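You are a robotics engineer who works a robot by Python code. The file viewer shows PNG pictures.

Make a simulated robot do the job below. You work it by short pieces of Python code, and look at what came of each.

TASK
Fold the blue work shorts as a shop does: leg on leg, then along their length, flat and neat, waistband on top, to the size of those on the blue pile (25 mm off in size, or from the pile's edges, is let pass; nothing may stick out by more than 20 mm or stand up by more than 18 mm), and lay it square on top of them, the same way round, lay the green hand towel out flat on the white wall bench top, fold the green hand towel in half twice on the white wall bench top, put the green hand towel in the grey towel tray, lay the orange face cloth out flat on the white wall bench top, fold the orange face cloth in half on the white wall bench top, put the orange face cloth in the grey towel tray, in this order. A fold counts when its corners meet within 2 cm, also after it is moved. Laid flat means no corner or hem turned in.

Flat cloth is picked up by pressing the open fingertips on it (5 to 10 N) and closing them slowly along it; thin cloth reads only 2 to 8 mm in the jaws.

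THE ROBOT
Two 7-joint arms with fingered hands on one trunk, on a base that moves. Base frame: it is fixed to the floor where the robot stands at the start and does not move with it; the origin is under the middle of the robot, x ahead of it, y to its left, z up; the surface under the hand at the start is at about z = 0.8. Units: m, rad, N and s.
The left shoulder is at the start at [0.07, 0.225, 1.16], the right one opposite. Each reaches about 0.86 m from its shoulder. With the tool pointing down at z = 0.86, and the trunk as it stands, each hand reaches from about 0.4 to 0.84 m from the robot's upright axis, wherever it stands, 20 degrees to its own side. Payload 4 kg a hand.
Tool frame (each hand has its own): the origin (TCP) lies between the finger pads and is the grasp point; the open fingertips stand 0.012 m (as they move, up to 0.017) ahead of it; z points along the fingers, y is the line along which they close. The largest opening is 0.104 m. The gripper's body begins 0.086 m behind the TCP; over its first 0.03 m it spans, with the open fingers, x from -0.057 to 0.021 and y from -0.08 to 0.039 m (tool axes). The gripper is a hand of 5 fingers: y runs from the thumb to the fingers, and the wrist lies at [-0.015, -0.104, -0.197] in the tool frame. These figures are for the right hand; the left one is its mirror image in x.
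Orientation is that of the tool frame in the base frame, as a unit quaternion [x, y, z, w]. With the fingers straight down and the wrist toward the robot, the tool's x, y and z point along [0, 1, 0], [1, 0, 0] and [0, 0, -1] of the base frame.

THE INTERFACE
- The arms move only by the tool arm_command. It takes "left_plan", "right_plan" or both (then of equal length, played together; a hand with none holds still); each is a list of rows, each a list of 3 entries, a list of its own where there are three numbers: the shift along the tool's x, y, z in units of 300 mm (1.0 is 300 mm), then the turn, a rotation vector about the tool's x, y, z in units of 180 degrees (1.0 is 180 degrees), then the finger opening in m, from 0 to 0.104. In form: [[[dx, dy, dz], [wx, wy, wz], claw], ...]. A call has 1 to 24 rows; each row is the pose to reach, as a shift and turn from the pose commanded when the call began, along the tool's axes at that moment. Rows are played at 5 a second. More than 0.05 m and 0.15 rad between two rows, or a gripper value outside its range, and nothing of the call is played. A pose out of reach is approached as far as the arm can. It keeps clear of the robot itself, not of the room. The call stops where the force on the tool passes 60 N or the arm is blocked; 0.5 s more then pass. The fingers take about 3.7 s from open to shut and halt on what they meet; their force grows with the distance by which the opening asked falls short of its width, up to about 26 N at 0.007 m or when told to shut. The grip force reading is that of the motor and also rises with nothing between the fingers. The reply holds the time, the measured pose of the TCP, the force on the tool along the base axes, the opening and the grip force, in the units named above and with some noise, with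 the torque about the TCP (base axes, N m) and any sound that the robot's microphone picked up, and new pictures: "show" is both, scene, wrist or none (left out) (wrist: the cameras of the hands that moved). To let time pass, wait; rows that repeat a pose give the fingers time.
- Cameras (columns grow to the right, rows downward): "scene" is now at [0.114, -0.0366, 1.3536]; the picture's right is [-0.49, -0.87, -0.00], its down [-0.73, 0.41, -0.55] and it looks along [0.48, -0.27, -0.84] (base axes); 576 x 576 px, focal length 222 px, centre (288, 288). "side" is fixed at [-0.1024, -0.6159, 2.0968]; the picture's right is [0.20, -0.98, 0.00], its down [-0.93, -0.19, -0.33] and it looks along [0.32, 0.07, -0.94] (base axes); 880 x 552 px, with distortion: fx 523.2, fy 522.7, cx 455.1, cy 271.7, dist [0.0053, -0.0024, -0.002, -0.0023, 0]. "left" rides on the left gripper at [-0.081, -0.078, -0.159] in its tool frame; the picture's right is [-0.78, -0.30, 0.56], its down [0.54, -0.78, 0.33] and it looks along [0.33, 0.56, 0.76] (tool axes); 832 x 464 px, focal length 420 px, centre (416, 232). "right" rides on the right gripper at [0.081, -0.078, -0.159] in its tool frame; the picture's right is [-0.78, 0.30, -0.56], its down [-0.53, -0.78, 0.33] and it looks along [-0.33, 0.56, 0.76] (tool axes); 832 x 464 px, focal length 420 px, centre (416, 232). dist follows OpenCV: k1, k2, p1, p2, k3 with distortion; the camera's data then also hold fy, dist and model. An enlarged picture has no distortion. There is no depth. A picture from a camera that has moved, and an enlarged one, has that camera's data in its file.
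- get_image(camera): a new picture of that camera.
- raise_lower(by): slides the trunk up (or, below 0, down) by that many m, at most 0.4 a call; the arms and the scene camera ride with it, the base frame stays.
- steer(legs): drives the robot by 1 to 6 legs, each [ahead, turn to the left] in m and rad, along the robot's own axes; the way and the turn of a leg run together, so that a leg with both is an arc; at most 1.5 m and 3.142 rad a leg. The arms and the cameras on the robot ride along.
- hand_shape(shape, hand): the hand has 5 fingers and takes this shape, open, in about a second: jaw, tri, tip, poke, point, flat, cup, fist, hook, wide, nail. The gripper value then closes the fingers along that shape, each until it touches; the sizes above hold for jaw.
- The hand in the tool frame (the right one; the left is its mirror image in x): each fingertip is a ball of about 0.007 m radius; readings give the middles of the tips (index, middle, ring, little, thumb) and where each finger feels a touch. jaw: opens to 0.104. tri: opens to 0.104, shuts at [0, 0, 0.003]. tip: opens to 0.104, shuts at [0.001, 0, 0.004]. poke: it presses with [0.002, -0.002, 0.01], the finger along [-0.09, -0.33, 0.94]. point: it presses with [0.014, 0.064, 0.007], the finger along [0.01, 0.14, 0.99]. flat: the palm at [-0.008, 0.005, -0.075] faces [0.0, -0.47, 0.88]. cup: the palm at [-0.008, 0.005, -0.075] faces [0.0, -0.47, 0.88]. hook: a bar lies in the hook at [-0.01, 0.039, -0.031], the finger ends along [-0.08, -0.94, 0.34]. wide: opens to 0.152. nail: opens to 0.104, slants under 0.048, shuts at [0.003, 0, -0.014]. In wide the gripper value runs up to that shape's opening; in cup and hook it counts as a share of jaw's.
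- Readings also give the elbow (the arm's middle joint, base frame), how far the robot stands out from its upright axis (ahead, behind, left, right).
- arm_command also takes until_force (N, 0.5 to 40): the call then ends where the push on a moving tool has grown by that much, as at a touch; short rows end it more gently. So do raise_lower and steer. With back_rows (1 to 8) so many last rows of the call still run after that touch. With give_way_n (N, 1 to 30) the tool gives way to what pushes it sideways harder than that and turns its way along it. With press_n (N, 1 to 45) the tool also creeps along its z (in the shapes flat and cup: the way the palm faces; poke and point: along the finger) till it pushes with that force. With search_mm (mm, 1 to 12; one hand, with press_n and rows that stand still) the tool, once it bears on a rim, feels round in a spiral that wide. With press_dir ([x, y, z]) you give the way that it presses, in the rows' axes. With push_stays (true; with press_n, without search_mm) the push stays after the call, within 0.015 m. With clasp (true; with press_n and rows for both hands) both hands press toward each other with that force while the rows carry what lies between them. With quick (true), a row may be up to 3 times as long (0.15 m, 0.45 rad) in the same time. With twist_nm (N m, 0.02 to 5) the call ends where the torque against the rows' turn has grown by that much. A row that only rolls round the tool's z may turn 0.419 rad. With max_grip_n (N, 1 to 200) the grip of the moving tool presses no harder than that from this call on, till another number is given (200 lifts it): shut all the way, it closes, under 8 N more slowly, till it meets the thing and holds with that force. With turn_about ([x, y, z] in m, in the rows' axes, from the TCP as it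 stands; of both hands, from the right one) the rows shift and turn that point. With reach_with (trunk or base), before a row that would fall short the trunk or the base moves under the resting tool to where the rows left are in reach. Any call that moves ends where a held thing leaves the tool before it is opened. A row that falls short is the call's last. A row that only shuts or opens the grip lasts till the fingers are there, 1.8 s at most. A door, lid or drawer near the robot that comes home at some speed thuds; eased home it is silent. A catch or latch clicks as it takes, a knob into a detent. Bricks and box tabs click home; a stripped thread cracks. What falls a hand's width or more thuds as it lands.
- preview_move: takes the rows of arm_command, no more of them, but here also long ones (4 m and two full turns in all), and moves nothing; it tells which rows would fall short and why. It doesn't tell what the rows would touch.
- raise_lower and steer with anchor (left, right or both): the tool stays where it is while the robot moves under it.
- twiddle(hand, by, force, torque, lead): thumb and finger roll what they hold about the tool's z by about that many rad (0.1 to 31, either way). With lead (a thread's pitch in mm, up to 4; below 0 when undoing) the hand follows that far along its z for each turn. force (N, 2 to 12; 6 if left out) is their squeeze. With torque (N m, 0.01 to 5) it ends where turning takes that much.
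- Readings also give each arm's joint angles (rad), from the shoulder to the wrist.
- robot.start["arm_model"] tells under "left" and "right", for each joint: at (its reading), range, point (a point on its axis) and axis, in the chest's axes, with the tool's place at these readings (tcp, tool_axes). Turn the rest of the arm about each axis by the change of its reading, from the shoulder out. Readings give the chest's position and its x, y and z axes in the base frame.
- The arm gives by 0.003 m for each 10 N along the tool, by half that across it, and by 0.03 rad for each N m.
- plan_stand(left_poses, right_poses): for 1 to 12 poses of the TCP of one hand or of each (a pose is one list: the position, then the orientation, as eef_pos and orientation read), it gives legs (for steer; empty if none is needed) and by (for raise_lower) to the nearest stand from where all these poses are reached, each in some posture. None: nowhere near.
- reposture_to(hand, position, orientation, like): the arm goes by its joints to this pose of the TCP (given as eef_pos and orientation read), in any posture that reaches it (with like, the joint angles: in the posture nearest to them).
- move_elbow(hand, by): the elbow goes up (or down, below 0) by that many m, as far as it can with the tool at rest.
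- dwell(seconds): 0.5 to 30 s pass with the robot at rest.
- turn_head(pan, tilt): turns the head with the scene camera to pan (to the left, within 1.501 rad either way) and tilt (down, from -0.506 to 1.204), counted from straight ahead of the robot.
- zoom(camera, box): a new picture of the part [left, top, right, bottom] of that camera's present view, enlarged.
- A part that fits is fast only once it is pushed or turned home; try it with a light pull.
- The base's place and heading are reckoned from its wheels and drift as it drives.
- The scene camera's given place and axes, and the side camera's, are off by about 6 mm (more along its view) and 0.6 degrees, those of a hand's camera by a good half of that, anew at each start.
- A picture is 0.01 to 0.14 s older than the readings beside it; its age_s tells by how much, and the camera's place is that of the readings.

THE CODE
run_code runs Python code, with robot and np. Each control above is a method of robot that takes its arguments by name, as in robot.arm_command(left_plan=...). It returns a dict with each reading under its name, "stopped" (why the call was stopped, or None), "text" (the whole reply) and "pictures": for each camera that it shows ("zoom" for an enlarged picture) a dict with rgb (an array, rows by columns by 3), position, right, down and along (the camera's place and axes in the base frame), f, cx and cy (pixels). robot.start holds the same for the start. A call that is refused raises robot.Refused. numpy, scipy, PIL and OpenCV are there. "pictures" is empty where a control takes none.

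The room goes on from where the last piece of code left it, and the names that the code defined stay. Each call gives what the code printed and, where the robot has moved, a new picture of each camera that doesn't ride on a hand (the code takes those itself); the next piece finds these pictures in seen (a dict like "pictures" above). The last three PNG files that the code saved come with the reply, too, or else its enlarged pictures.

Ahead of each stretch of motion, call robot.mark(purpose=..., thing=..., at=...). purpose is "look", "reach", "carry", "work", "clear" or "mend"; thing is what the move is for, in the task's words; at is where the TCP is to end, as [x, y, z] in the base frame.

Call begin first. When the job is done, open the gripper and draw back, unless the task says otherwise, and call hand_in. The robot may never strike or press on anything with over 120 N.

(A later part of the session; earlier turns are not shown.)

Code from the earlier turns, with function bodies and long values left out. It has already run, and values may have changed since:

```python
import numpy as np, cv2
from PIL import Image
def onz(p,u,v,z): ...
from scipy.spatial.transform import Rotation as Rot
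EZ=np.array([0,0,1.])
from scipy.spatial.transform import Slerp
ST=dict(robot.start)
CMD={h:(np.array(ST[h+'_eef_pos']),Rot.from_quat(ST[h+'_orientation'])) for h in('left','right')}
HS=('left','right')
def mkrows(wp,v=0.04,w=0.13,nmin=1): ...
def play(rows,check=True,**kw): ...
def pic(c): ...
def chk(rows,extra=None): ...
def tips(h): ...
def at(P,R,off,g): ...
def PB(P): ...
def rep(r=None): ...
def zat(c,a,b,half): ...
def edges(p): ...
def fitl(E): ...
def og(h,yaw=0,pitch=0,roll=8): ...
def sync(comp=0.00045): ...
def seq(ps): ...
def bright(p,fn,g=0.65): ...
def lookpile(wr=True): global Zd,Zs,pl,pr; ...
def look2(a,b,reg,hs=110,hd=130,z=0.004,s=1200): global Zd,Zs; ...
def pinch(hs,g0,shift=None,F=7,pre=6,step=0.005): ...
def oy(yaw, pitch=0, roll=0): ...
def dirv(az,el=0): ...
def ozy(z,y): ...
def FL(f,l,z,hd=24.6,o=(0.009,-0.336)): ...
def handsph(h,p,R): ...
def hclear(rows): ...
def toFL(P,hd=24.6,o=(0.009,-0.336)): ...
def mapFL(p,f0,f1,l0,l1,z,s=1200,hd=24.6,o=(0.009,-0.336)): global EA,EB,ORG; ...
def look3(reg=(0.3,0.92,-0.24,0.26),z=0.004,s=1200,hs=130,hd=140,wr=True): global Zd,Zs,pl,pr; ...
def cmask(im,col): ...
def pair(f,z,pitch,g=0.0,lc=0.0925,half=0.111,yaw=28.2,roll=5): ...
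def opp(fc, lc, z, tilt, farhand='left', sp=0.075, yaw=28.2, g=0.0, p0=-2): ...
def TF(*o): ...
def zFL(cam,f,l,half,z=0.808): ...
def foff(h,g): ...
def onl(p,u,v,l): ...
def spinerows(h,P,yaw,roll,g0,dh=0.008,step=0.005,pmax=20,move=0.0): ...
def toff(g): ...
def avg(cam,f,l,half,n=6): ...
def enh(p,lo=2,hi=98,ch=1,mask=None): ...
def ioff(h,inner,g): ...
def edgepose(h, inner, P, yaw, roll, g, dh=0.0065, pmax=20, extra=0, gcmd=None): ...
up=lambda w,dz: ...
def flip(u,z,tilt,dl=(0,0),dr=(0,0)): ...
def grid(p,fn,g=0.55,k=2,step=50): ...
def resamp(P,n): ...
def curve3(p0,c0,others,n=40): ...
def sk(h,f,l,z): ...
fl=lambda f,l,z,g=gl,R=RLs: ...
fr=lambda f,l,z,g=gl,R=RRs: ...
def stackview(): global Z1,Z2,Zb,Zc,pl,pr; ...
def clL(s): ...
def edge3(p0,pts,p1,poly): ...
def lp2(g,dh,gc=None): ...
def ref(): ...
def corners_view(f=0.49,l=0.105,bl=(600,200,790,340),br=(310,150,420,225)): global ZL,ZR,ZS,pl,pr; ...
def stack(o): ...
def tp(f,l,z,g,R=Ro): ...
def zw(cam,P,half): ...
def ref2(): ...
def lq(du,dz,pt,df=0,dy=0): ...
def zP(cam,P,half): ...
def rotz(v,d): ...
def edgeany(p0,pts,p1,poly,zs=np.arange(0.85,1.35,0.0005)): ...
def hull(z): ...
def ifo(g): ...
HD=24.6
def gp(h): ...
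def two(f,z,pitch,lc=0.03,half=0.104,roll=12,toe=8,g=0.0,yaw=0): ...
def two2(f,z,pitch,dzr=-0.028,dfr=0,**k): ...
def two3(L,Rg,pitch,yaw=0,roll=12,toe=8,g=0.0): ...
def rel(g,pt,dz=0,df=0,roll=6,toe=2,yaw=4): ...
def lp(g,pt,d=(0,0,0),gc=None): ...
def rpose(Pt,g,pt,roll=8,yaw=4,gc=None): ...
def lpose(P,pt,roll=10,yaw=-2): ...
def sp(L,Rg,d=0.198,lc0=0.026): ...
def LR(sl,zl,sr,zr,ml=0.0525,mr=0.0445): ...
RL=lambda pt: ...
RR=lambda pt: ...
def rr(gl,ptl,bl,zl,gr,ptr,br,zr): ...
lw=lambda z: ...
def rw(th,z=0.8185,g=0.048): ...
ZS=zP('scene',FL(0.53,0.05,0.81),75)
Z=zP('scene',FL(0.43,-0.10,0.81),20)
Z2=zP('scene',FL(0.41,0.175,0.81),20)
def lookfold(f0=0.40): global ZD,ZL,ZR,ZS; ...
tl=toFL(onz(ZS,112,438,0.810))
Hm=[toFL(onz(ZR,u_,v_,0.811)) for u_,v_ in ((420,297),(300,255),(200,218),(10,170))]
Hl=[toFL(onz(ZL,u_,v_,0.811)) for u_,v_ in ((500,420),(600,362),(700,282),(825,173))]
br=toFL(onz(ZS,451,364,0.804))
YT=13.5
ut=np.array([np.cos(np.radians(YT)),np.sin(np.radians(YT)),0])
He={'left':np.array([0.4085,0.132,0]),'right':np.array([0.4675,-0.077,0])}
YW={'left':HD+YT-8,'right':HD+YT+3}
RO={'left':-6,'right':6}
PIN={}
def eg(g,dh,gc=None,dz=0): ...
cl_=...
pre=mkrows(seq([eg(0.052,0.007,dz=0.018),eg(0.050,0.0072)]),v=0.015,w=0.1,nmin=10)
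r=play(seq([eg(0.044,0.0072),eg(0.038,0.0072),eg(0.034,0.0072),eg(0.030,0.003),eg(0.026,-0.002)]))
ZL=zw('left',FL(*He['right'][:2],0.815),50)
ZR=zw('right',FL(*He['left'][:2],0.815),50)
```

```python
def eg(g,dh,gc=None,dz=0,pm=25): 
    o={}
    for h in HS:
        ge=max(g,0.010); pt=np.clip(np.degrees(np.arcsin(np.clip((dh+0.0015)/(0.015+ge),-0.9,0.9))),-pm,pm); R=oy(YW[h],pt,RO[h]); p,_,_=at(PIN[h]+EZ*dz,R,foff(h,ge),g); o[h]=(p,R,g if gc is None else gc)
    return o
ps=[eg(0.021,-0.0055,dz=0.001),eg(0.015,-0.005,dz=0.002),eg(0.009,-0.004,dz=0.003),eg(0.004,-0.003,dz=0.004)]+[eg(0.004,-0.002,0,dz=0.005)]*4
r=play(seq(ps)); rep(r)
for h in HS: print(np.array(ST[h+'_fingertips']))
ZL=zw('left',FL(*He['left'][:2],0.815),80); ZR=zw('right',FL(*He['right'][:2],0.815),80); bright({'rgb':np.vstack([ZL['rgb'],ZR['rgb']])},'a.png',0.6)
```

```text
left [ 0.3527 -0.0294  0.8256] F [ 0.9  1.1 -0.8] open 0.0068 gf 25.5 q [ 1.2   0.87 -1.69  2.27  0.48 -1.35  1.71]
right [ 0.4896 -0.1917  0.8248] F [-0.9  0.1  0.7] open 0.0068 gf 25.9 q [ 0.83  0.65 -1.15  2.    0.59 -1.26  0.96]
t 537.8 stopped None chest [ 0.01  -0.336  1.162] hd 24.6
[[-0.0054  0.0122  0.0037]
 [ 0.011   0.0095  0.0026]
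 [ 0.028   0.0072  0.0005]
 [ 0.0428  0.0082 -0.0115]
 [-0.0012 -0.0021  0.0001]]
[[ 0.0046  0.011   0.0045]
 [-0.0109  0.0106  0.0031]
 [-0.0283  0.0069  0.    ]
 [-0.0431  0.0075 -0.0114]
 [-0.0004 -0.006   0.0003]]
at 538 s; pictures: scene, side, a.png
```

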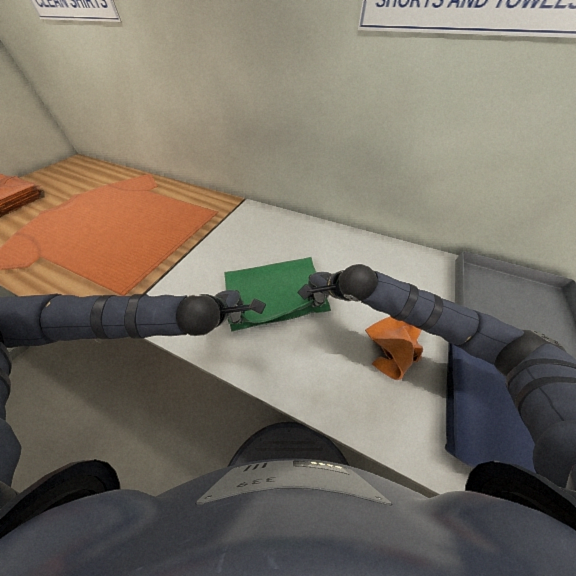

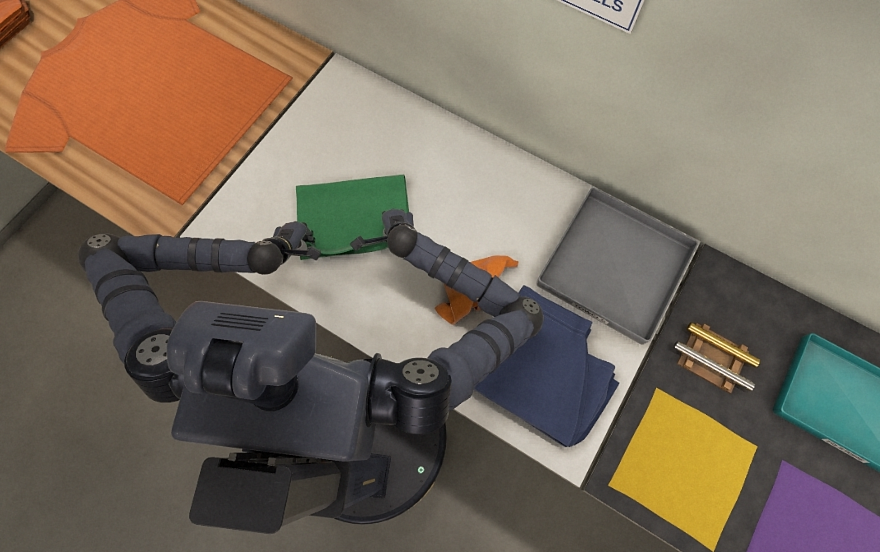

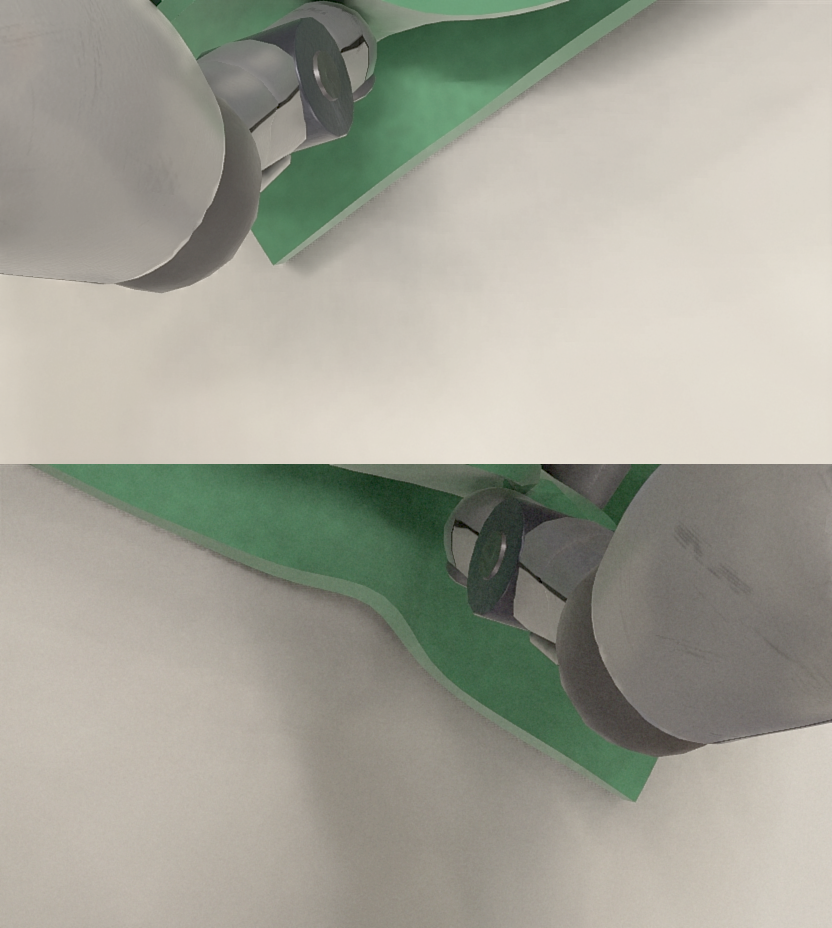

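```python
cl=toFL(onz(ZL,275,263,0.804)); cr=toFL(onz(ZR,636,336,0.804)); print(cl,cr,np.linalg.norm(cl-cr))
v=(cl-cr)/np.linalg.norm(cl-cr); u=np.array([v[1],-v[0],0]); YT=np.degrees(np.arctan2(u[1],u[0])); print('yaw',YT)
sync(); GO={'left':np.array([0.0,0.004,0.003]),'right':np.array([0.0,0.002,0.003])}
def gp(h): return CMD[h][0]+CMD[h][1].apply(GO[h])
gl,gr=toFL(gp('left')),toFL(gp('right')); print((gl-cl)@u,(cl-gl)@v,(gr-cr)@u,(gr-cr)@v,np.linalg.norm(gl-gr))
ml,mr=(cl-gl)@v+0.003,(gr-cr)@v-0.008
P=[(0.032,0.86,0.032,0.86,10),(0.048,0.91,0.048,0.91,18),(0.092,0.974,0.092,0.974,20),(0.168,1.015,0.168,1.015,17),(0.25,1.022,0.25,1.022,14),(0.302,0.995,0.302,0.995,12)]
ps=[two3(*LR(*p[:4],ml,mr),p[4],YT,roll=8,toe=5) for p in P]
rows=mkrows(seq(ps),v=0.028,w=0.08); print(len(rows['left']),hclear(rows).min(),chk(rows),np.linalg.norm(np.subtract(*LR(*P[0][:4],ml,mr))))
robot.mark(purpose='mend',thing='green hand towel',at=list(map(float,ps[-1]['right'][0])))
r=play(rows); rep(r)
ZS=zP('scene',FL(0.55,0.03,0.81),85); ZD=zP('side',FL(0.55,0.03,0.81),70); bright({'rgb':np.hstack([ZS['rgb'][:548],ZD['rgb']])},'a.png',0.7)
ZS2=zP('scene',FL(0.73,0.09,0.97),60); bright(ZS2,'b.png',0.6)
pl=pic('left'); pr=pic('right'); bright({'rgb':np.vstack([pl['rgb'],pr['rgb']])},'c.png',0.7)
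print(toFL(gp('left')),toFL(gp('right')))
```

```text
[0.41360811 0.16192437 0.804     ] [ 0.48351145 -0.12070234  0.804     ] 0.29114315855742934
yaw 13.89241662180908
0.023301092691489923 0.032689370086724664 0.027517297329738902 0.04745182564700084 0.21104542516381214
16 0.052 every row is in reach 0.21600196282370382
left [0.5722 0.141  0.9967] F [0.4 0.1 1.5] open 0.0011 gf 25.7 q [ 1.52  0.71 -1.48  1.52  0.83 -1.07  1.15]
right [ 0.7087 -0.0269  0.9979] F [-1.3 -0.6  0.5] open 0.0049 gf 26.2 q [ 1.34  0.17 -1.02  0.96  0.89 -0.99  0.4 ]
t 542.3 stopped None chest [ 0.009 -0.336  1.158] hd 24.6
[0.71534308 0.19978905 0.995     ] [ 0.76720506 -0.00989448  0.995     ]
at 543 s; pictures: scene, side, a.png, b.png, c.png
```

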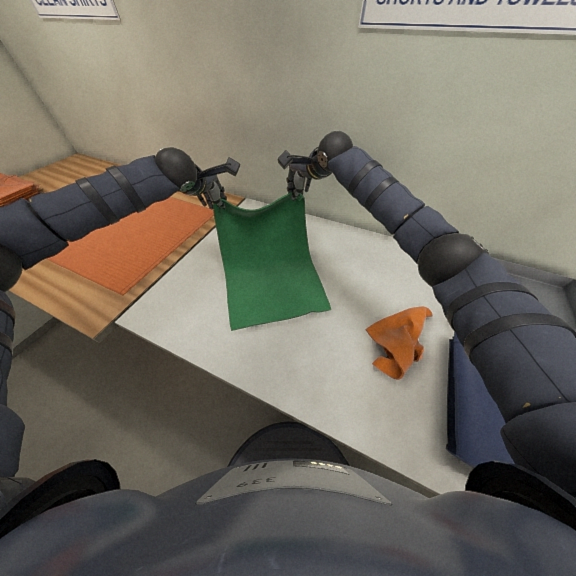

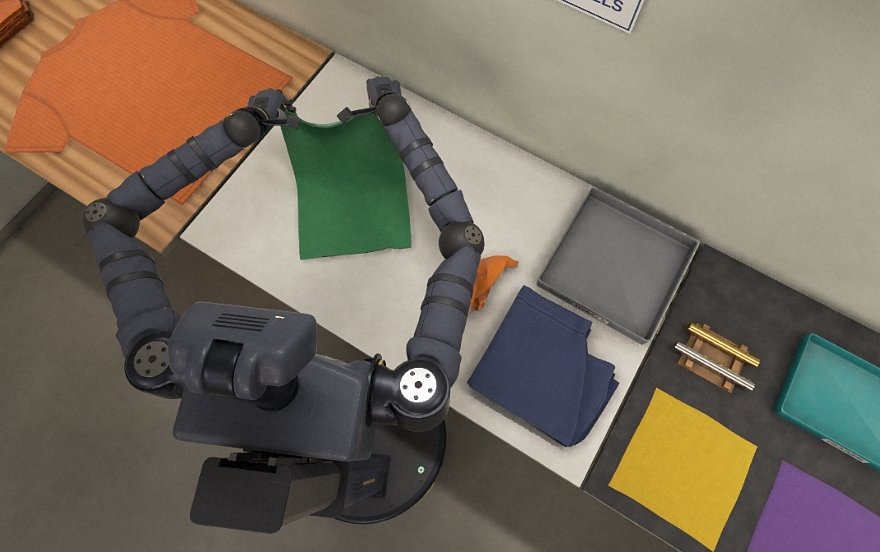

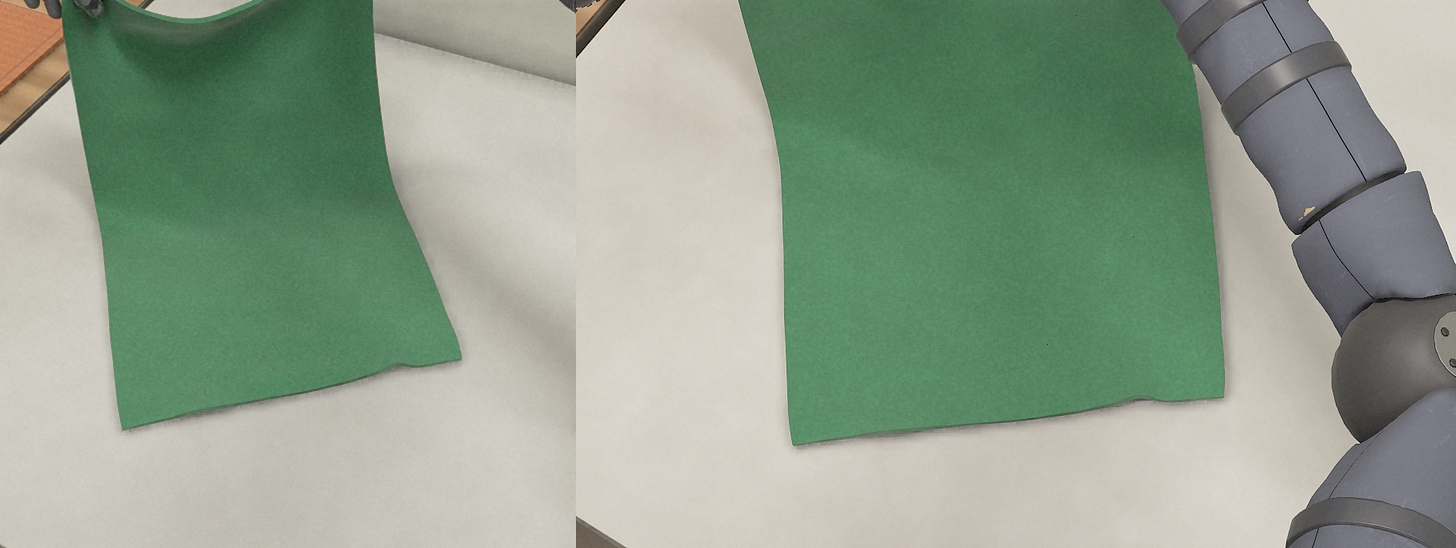

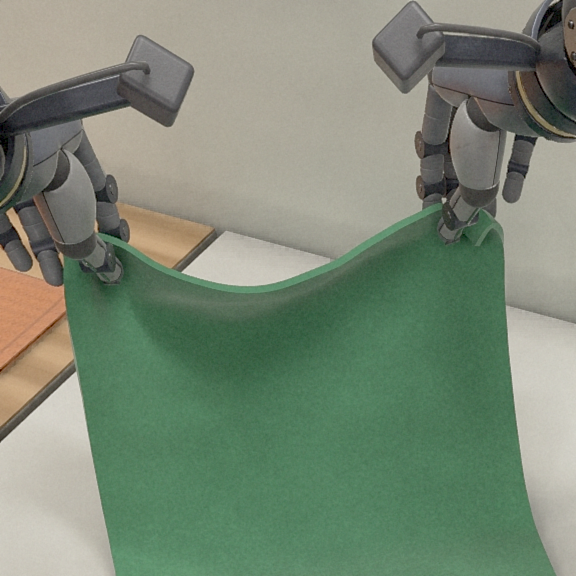

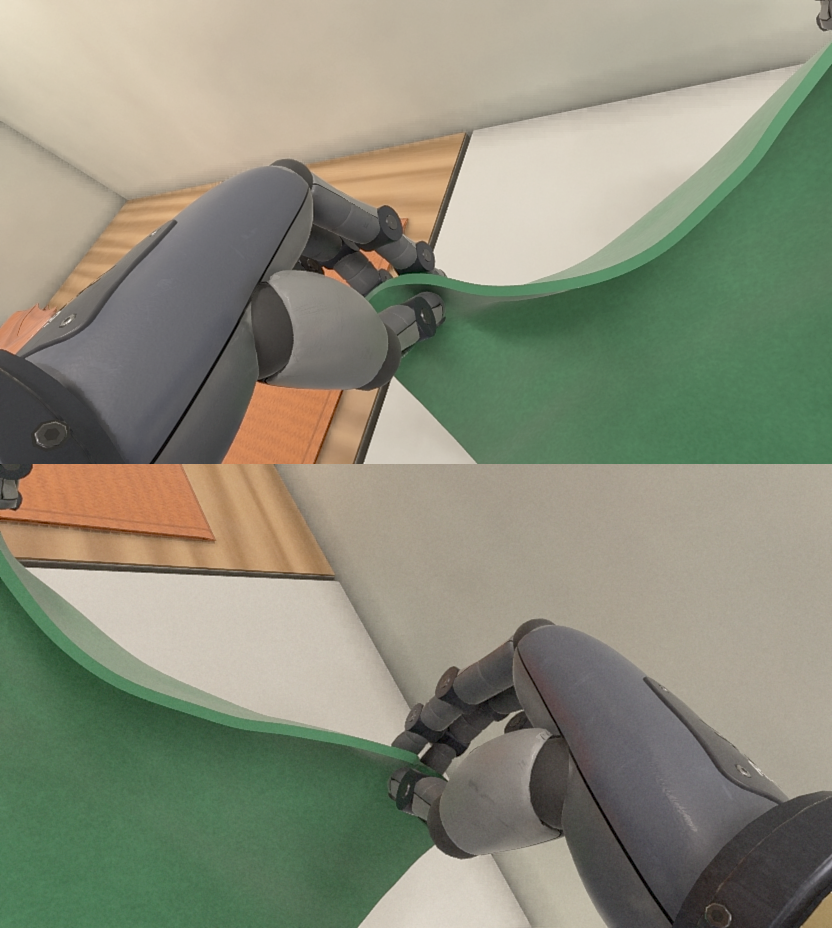

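```python
ml,mr=0.030,0.032
P=[(0.29,0.994,0.288,0.988,12),(0.2325,0.9835,0.2325,0.9775,16),(0.1435,0.9465,0.1465,0.9425,24),(0.0755,0.8845,0.0795,0.8815,33),(0.045,0.842,0.051,0.842,38)]
ps=[two3(*LR(*p[:4],ml,mr),p[4],YT,roll=7,toe=3) for p in P]
print(np.linalg.norm(np.subtract(*LR(*P[0][:4],ml,mr))))
rows=mkrows(seq(ps),v=0.025,w=0.08); print(len(rows['left']),hclear(rows).min(),chk(rows))
robot.mark(purpose='work',thing='green hand towel',at=list(map(float,ps[-1]['right'][0])))
r=play(rows); rep(r)
def mapT(p,z=0.812,s=2400):
    o=PB(FL(*((cl+cr)/2)[:2],0)); return mapFL(p,-0.04,0.27,-0.18,0.18,z,s,hd=HD+YT,o=(o[0],o[1]))
def lookfold():
    global ZL,ZR,ZS,ZD
    ZL=zw('left',FL(*(cl+u*0.02-v*0.02)[:2],0.815),130); ZR=zw('right',FL(*(cr+u*0.02+v*0.02)[:2],0.815),130); bright({'rgb':np.vstack([ZL['rgb'],ZR['rgb']])},'a.png',0.7)
    ZS=zP('scene',FL(0.55,0.04,0.81),85); bright(ZS,'b.png',0.7)
    ZD=zP('side',FL(0.55,0.04,0.81),75); Image.fromarray(mapT(ZD)).save('c.png')
lookfold()
```

```text
0.22923042362146256
13 0.06 every row is in reach
left [ 0.3667 -0.0139  0.8414] F [ 0.4 -0.9  0.6] open 0.0011 gf 25.8 q [ 0.98  0.75 -1.92  2.26 -0.52 -1.73  1.92]
right [ 0.5159 -0.1897  0.8435] F [-1.4  1.4  1.8] open 0.0046 gf 25.6 q [ 0.39  0.74 -1.01  2.09 -0.41 -0.76  1.26]
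t 546.5 stopped None chest [ 0.01  -0.336  1.162] hd 24.6
at 547 s; pictures: scene, side, a.png, b.png, c.png
```

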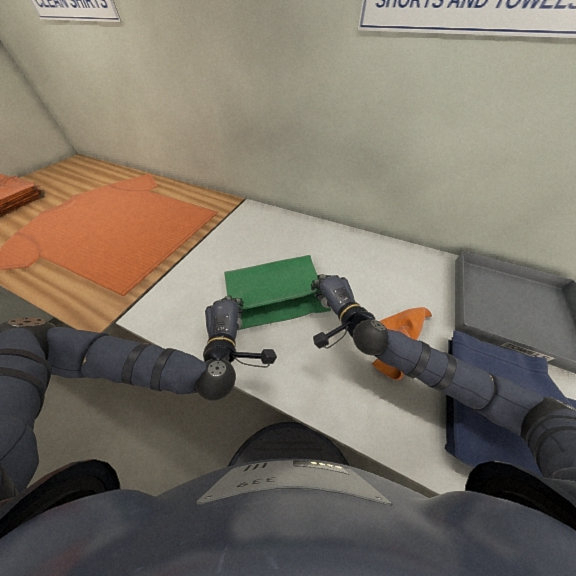

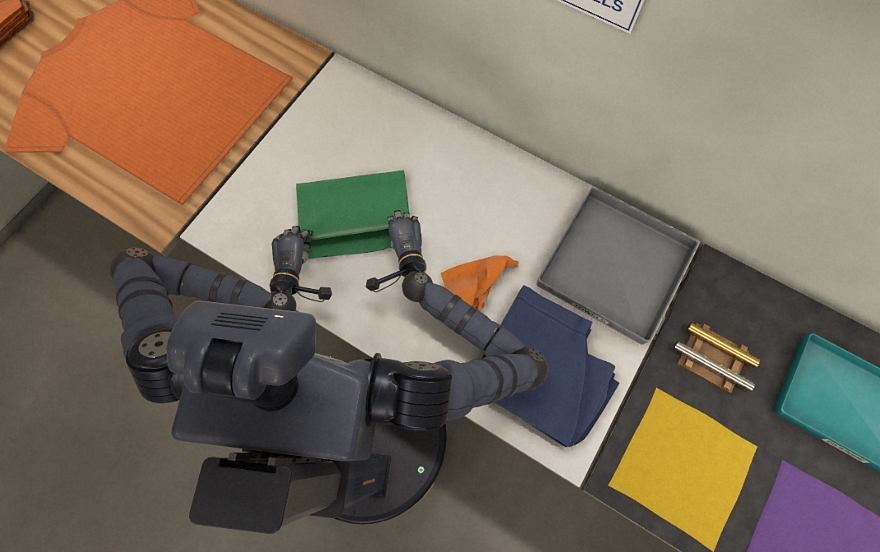

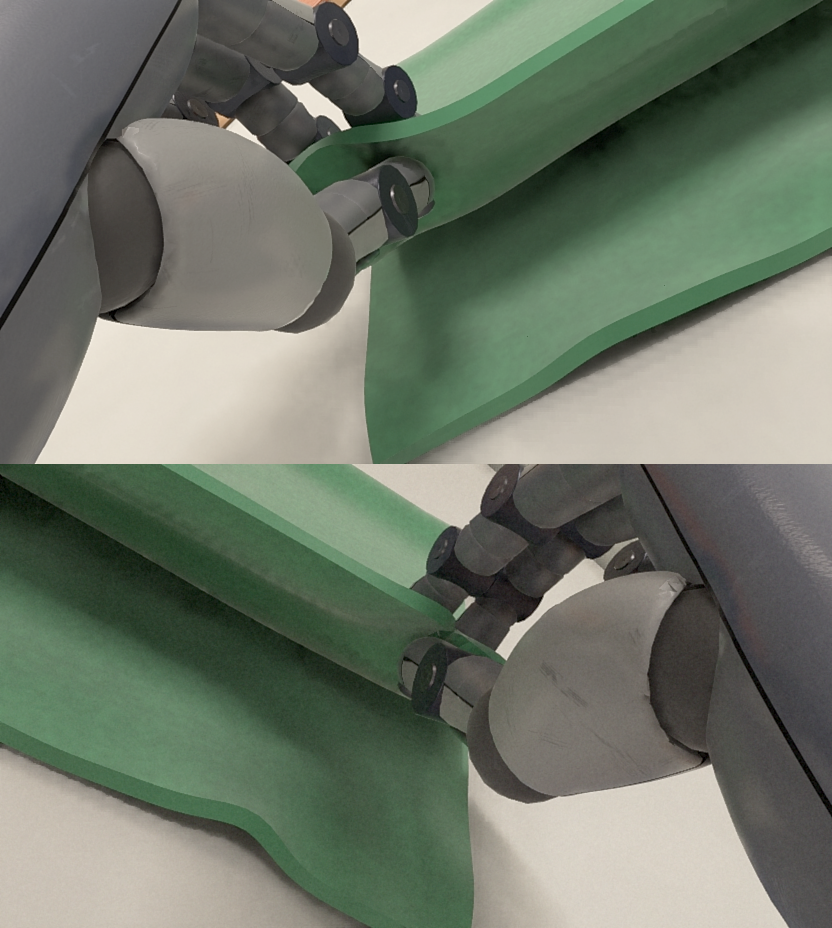

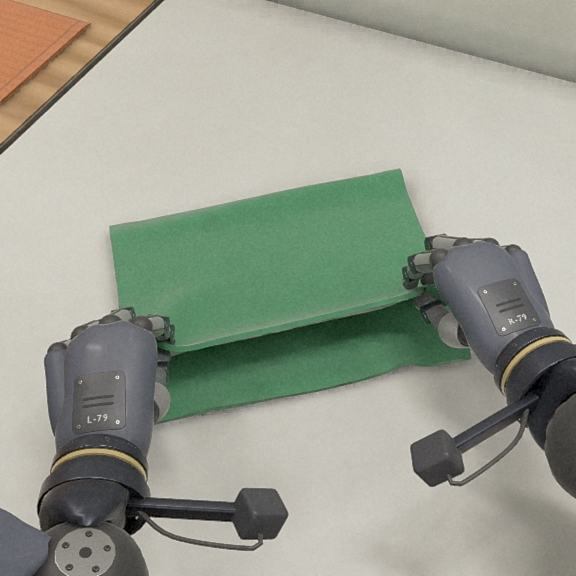

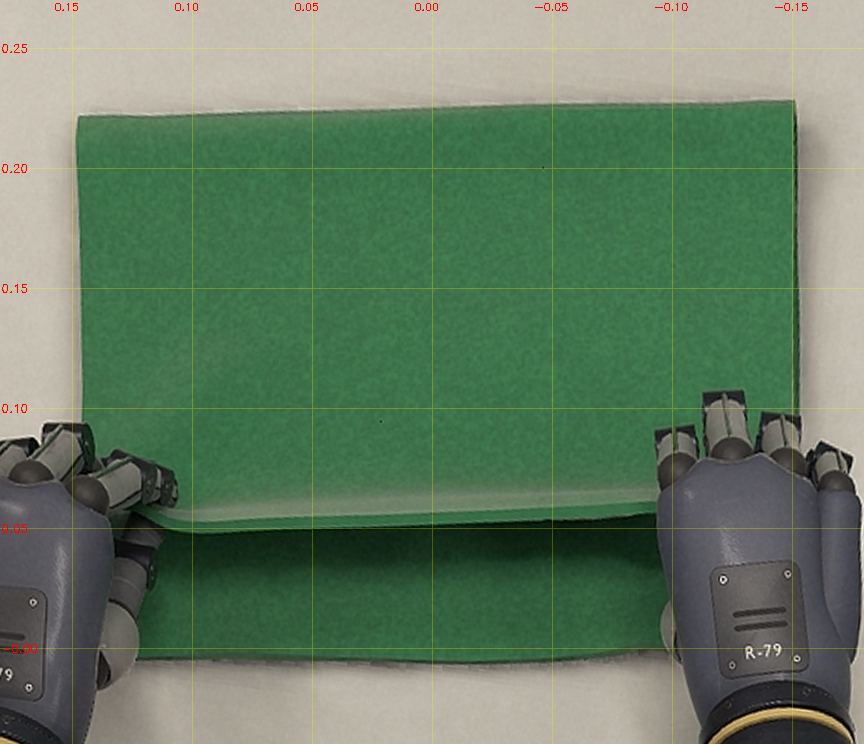

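```python
w=two3(*LR(0.038,0.826,0.041,0.826,ml,mr),38,YT,roll=5,toe=2)
robot.mark(purpose='work',thing='green hand towel',at=list(map(float,w['right'][0])))
r=play(mkrows(seq([w]),v=0.008,w=0.06))
ub=dirv(HD+YT); e=dirv(HD+YT+90)
Pt={h:CMD[h][0]+CMD[h][1].apply(toff(0)) for h in HS}
def rr(g,pt,b,z): return {h:at(Pt[h]-ub*b+EZ*z,Rot.from_rotvec(-e*np.radians(pt))*oy(HD+YT-s*2,0,-s*5),toff(g),g) for h,s in (('left',1),('right',-1))}
ps=[rr(0.009,38,0,0),rr(0.016,38,0,-0.001),rr(0.023,38,0.002,-0.002),rr(0.029,37,0.010,-0.003),rr(0.035,35,0.022,-0.003),rr(0.04,33,0.035,-0.003),rr(0.045,30,0.046,0.0),rr(0.048,27,0.048,0.012)]
print(chk(seq(ps)),toFL(Pt['left']))
robot.mark(purpose='clear',thing='green hand towel',at=list(map(float,ps[-1]['right'][0])))
r=play(seq(ps)); rep(r); lookfold()
```

```text
every row is in reach [0.44842505 0.14006322 0.81861656]
left [ 0.3421 -0.0355  0.8472] F [-0.7  1.  -0.1] open 0.0467 gf 0.1 q [ 0.97  0.73 -1.81  2.38 -0.29 -1.82  1.85]
right [ 0.4876 -0.2116  0.849 ] F [-0.5  0.2 -0.4] open 0.0475 gf 0.0 q [ 0.47  0.78 -1.04  2.23 -0.13 -1.02  1.13]
t 549.8 stopped None chest [ 0.01  -0.336  1.162] hd 24.6
at 550 s; pictures: scene, side, a.png, b.png, c.png
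```

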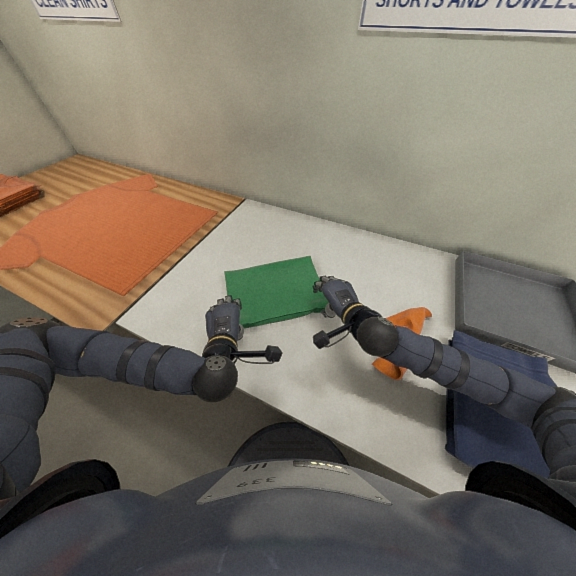

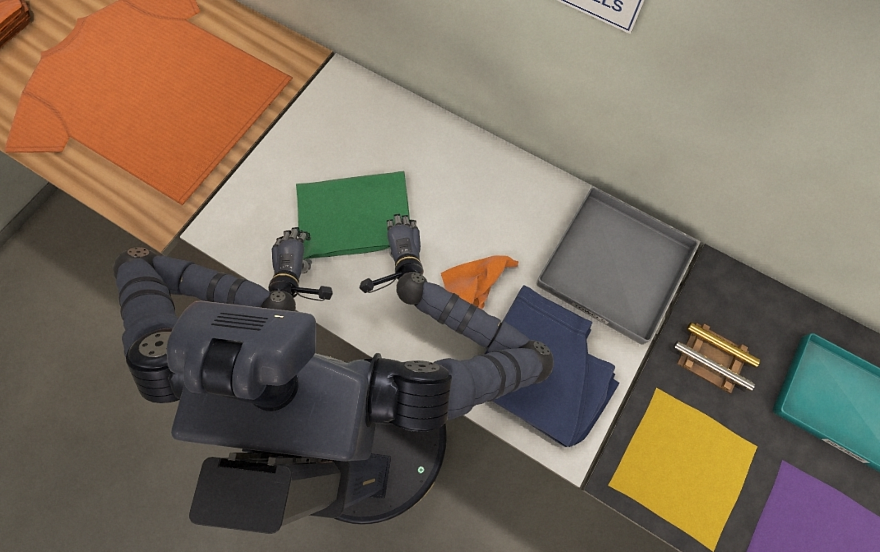

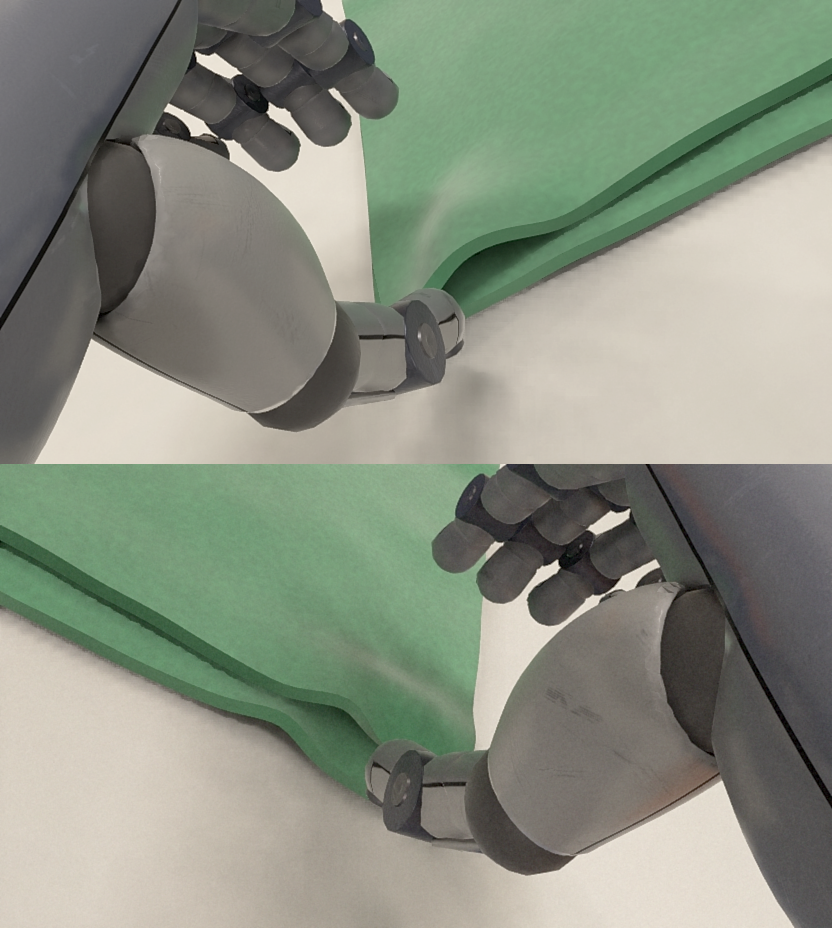

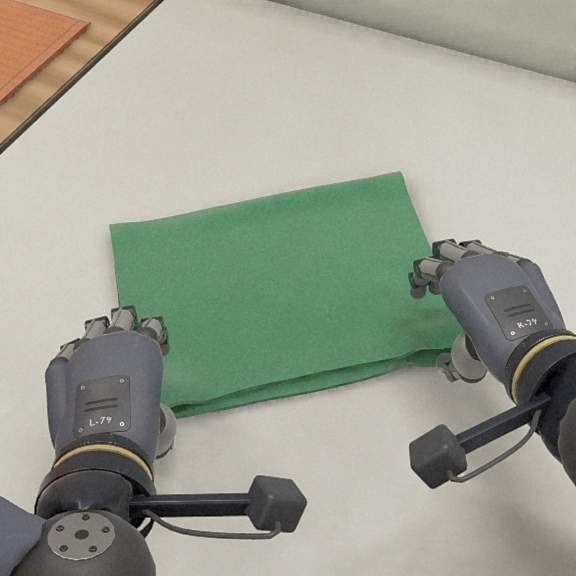

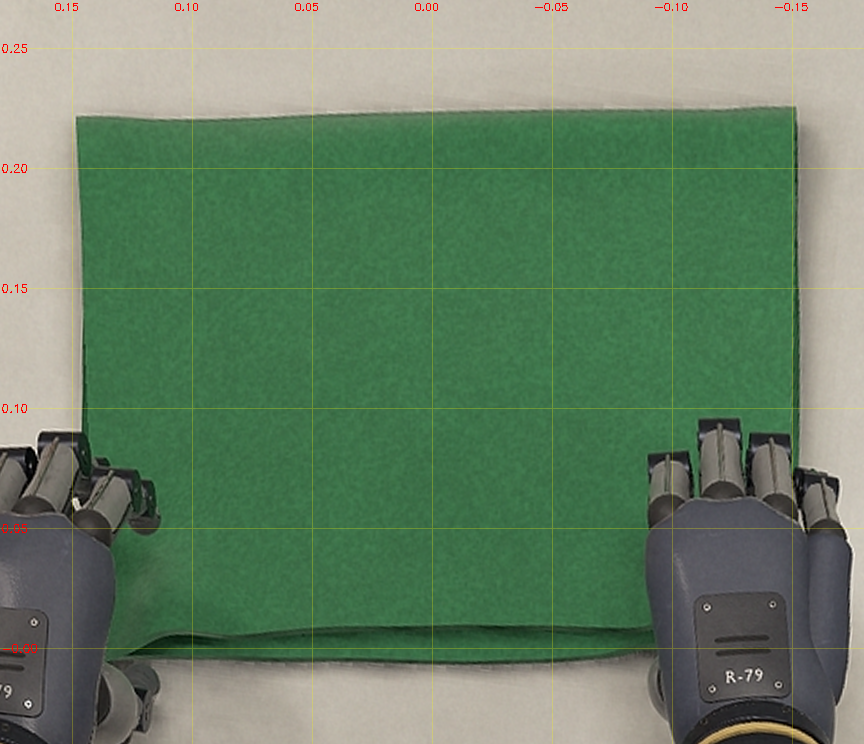

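```python
sync(); C0=(cl+cr)/2+u*0.112; C0[2]=0; C1=np.array([0.585,0.03,0]); TOT=90-YT; print(C0,TOT)
def rotp(s,z=0.8192,g=0.045):
    th=TOT*s; C=C0+(C1-C0)*s; o={}
    for h,(a,b),y0,ro in (('left',(0.045,0.095),-68,-2),('right',(-0.06,-0.098),-4,2)):
        d=rotz(u*a+v*b,th); o[h]=(FL(C[0]+d[0],C[1]+d[1],z),oy(HD+y0+th,-2.5,ro),g)
    return o
m=rotp(0,0.855); m['left']=((m['left'][0]*0.65+CMD['left'][0]*0.35)+EZ*0.008,Slerp([0,1],Rot.concatenate([CMD['left'][1],m['left'][1]]))(0.7),0.045); m['right']=(m['right'][0],Slerp([0,1],Rot.concatenate([CMD['right'][1],m['right'][1]]))(0.7),0.045)
pre=mkrows(seq([m,rotp(0,0.826)]),v=0.025,w=0.11)
rot=seq([rotp(s) for s in np.linspace(0,1,12)])
print(len(pre['left']),hclear(pre).min(),hclear(rot).min(),chk(pre,rot))
robot.mark(purpose='reach',thing='green hand towel',at=list(map(float,pre['right'][-1][0])))
r=play(pre); rep(r)
Z=zP('scene',FL(*cr[:2],0.81),20); Z2=zP('scene',FL(*cl[:2],0.81),20); bright({'rgb':np.hstack([Z2['rgb'],Z['rgb']])},'a.png',0.6)
ZD=zP('side',FL(0.55,0.04,0.81),75); Image.fromarray(mapT(ZD)).save('c.png')
```

```text
[0.55728358 0.04750217 0.        ] 76.10758337819092
Traceback (most recent call last):
  File "code236", line 10, in <module>
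    print(len(pre['left']),hclear(pre).min(),hclear(rot).min(),chk(pre,rot))
                                                               ~~~^^^^^^^^^
  File "code13", line 4, in chk
    t=robot.preview_move(**kw)['text']; return '\n'.join(l[:260] for l in t.split('\n') if 'fingertips' not in l)
      ~~~~~~~~~~~~~~~~~~^^^^^^
Refused: the rows must be a list of 1 to 24 entries
at 550 s; pictures: none, as the robot has not moved
```

```python
def thin(rows,k): return {h:rows[h][::-1][::k][::-1] for h in rows}
t=chk(thin(pre,2),thin(rot,2)); print(len(pre['left']),hclear(pre).min(),hclear(rot).min(),t)
assert 'every row' in t and hclear(pre).min()>0.012
robot.mark(purpose='reach',thing='green hand towel',at=list(map(float,pre['right'][-1][0])))
r=play(pre); rep(r)
Z=zP('scene',FL(*cr[:2],0.81),20); Z2=zP('scene',FL(*cl[:2],0.81),20); bright({'rgb':np.hstack([Z2['rgb'],Z['rgb']])},'a.png',0.6)
ZD=zP('side',FL(0.55,0.04,0.81),75); Image.fromarray(mapT(ZD)).save('c.png')
```

```text
14 0.046 0.119 every row is in reach
left [0.4724 0.0411 0.8254] F [-0.8  1.5 -0.8] open 0.0456 gf 0.0 q [ 1.53  0.7  -1.94  1.42  2.06 -0.7  -0.74]
right [ 0.5097 -0.1748  0.8263] F [-0.4 -0.7  2.2] open 0.0452 gf 0.0 q [ 0.73  0.4  -0.99  1.89  0.32 -1.62  1.1 ]
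t 553.3 stopped None chest [ 0.009 -0.336  1.16 ] hd 24.6
at 553 s; pictures: scene, side, a.png, c.png
```

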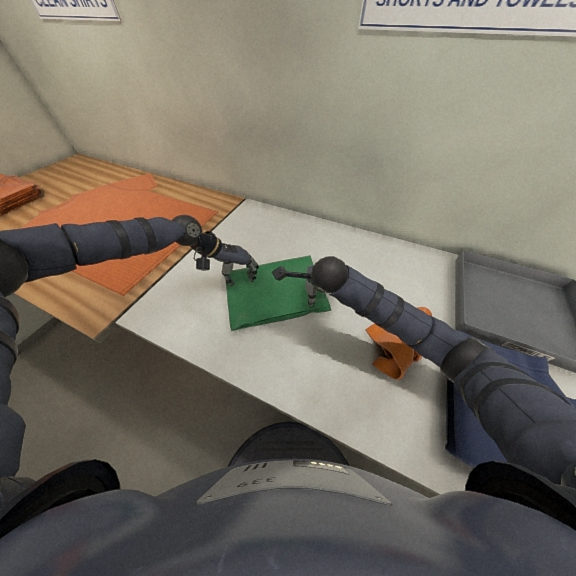

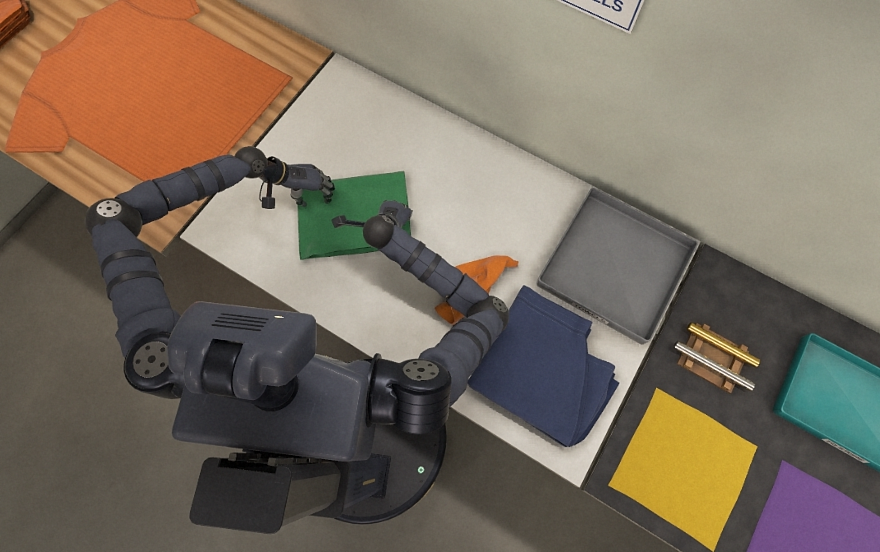

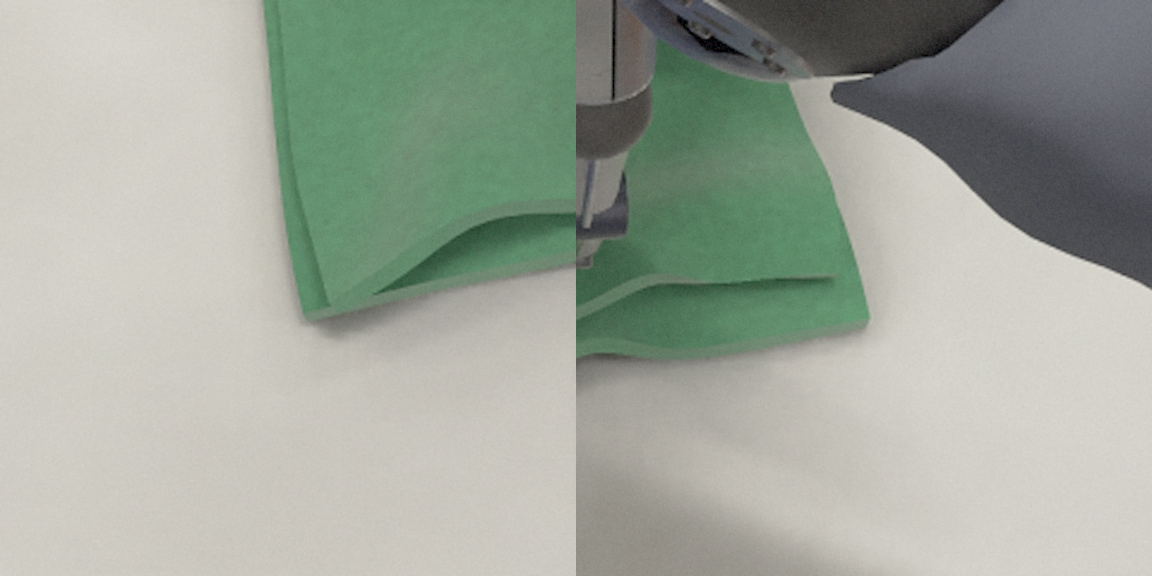

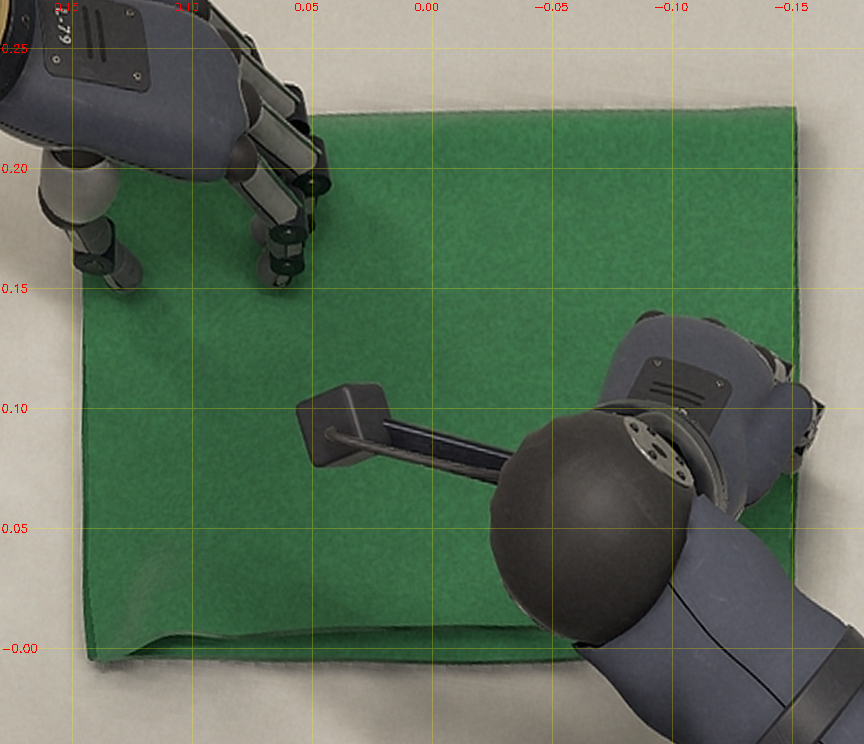

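```python
robot.mark(purpose='work',thing='green hand towel',at=list(map(float,rot['right'][-1][0])))
r=play(seq([rotp(0,0.822),rotp(0,0.8190)])); rep(r)
zz={h:0.8190-(5.0-ST[h+'_force'][2])*0.0003 for h in HS}; print(zz)
ss=(1-np.cos(np.linspace(0,np.pi,15)[1:]))/2
rot={h:[rotp(s,zz[h])[h] for s in ss] for h in HS}
r=play(rot); rep(r)
ZS=zP('scene',FL(0.585,0.03,0.81),85); bright(ZS,'b.png',0.7)
ZD=zP('side',FL(0.585,0.03,0.81),75); Image.fromarray(mapFL(ZD,0.40,0.78,-0.14,0.20,0.812,2200)).save('c.png')
```

```text
left [0.4723 0.0414 0.8197] F [-0.   0.9  3.7] open 0.0456 gf 0.1 q [ 1.52  0.7  -1.93  1.41  2.05 -0.69 -0.74]
right [ 0.51   -0.1748  0.8197] F [-0.  -0.5  3.9] open 0.0464 gf 0.1 q [ 0.72  0.4  -0.99  1.88  0.31 -1.61  1.1 ]
t 554.6 stopped None chest [ 0.009 -0.336  1.16 ] hd 24.6
{'left': 0.81861, 'right': 0.8186699999999999}
left [ 0.4229 -0.0642  0.8194] F [0.4 0.7 2. ] open 0.0448 gf 0.1 q [ 1.43  0.54 -1.88  2.    0.67 -1.35  1.84]
right [ 0.6415 -0.0783  0.8192] F [-1.4 -2.   3.9] open 0.0452 gf 0.1 q [ 1.19  0.04 -0.93  0.52  1.38 -1.19 -1.  ]
t 557.9 stopped None chest [ 0.009 -0.336  1.162] hd 24.6
at 558 s; pictures: scene, side, b.png, c.png
```

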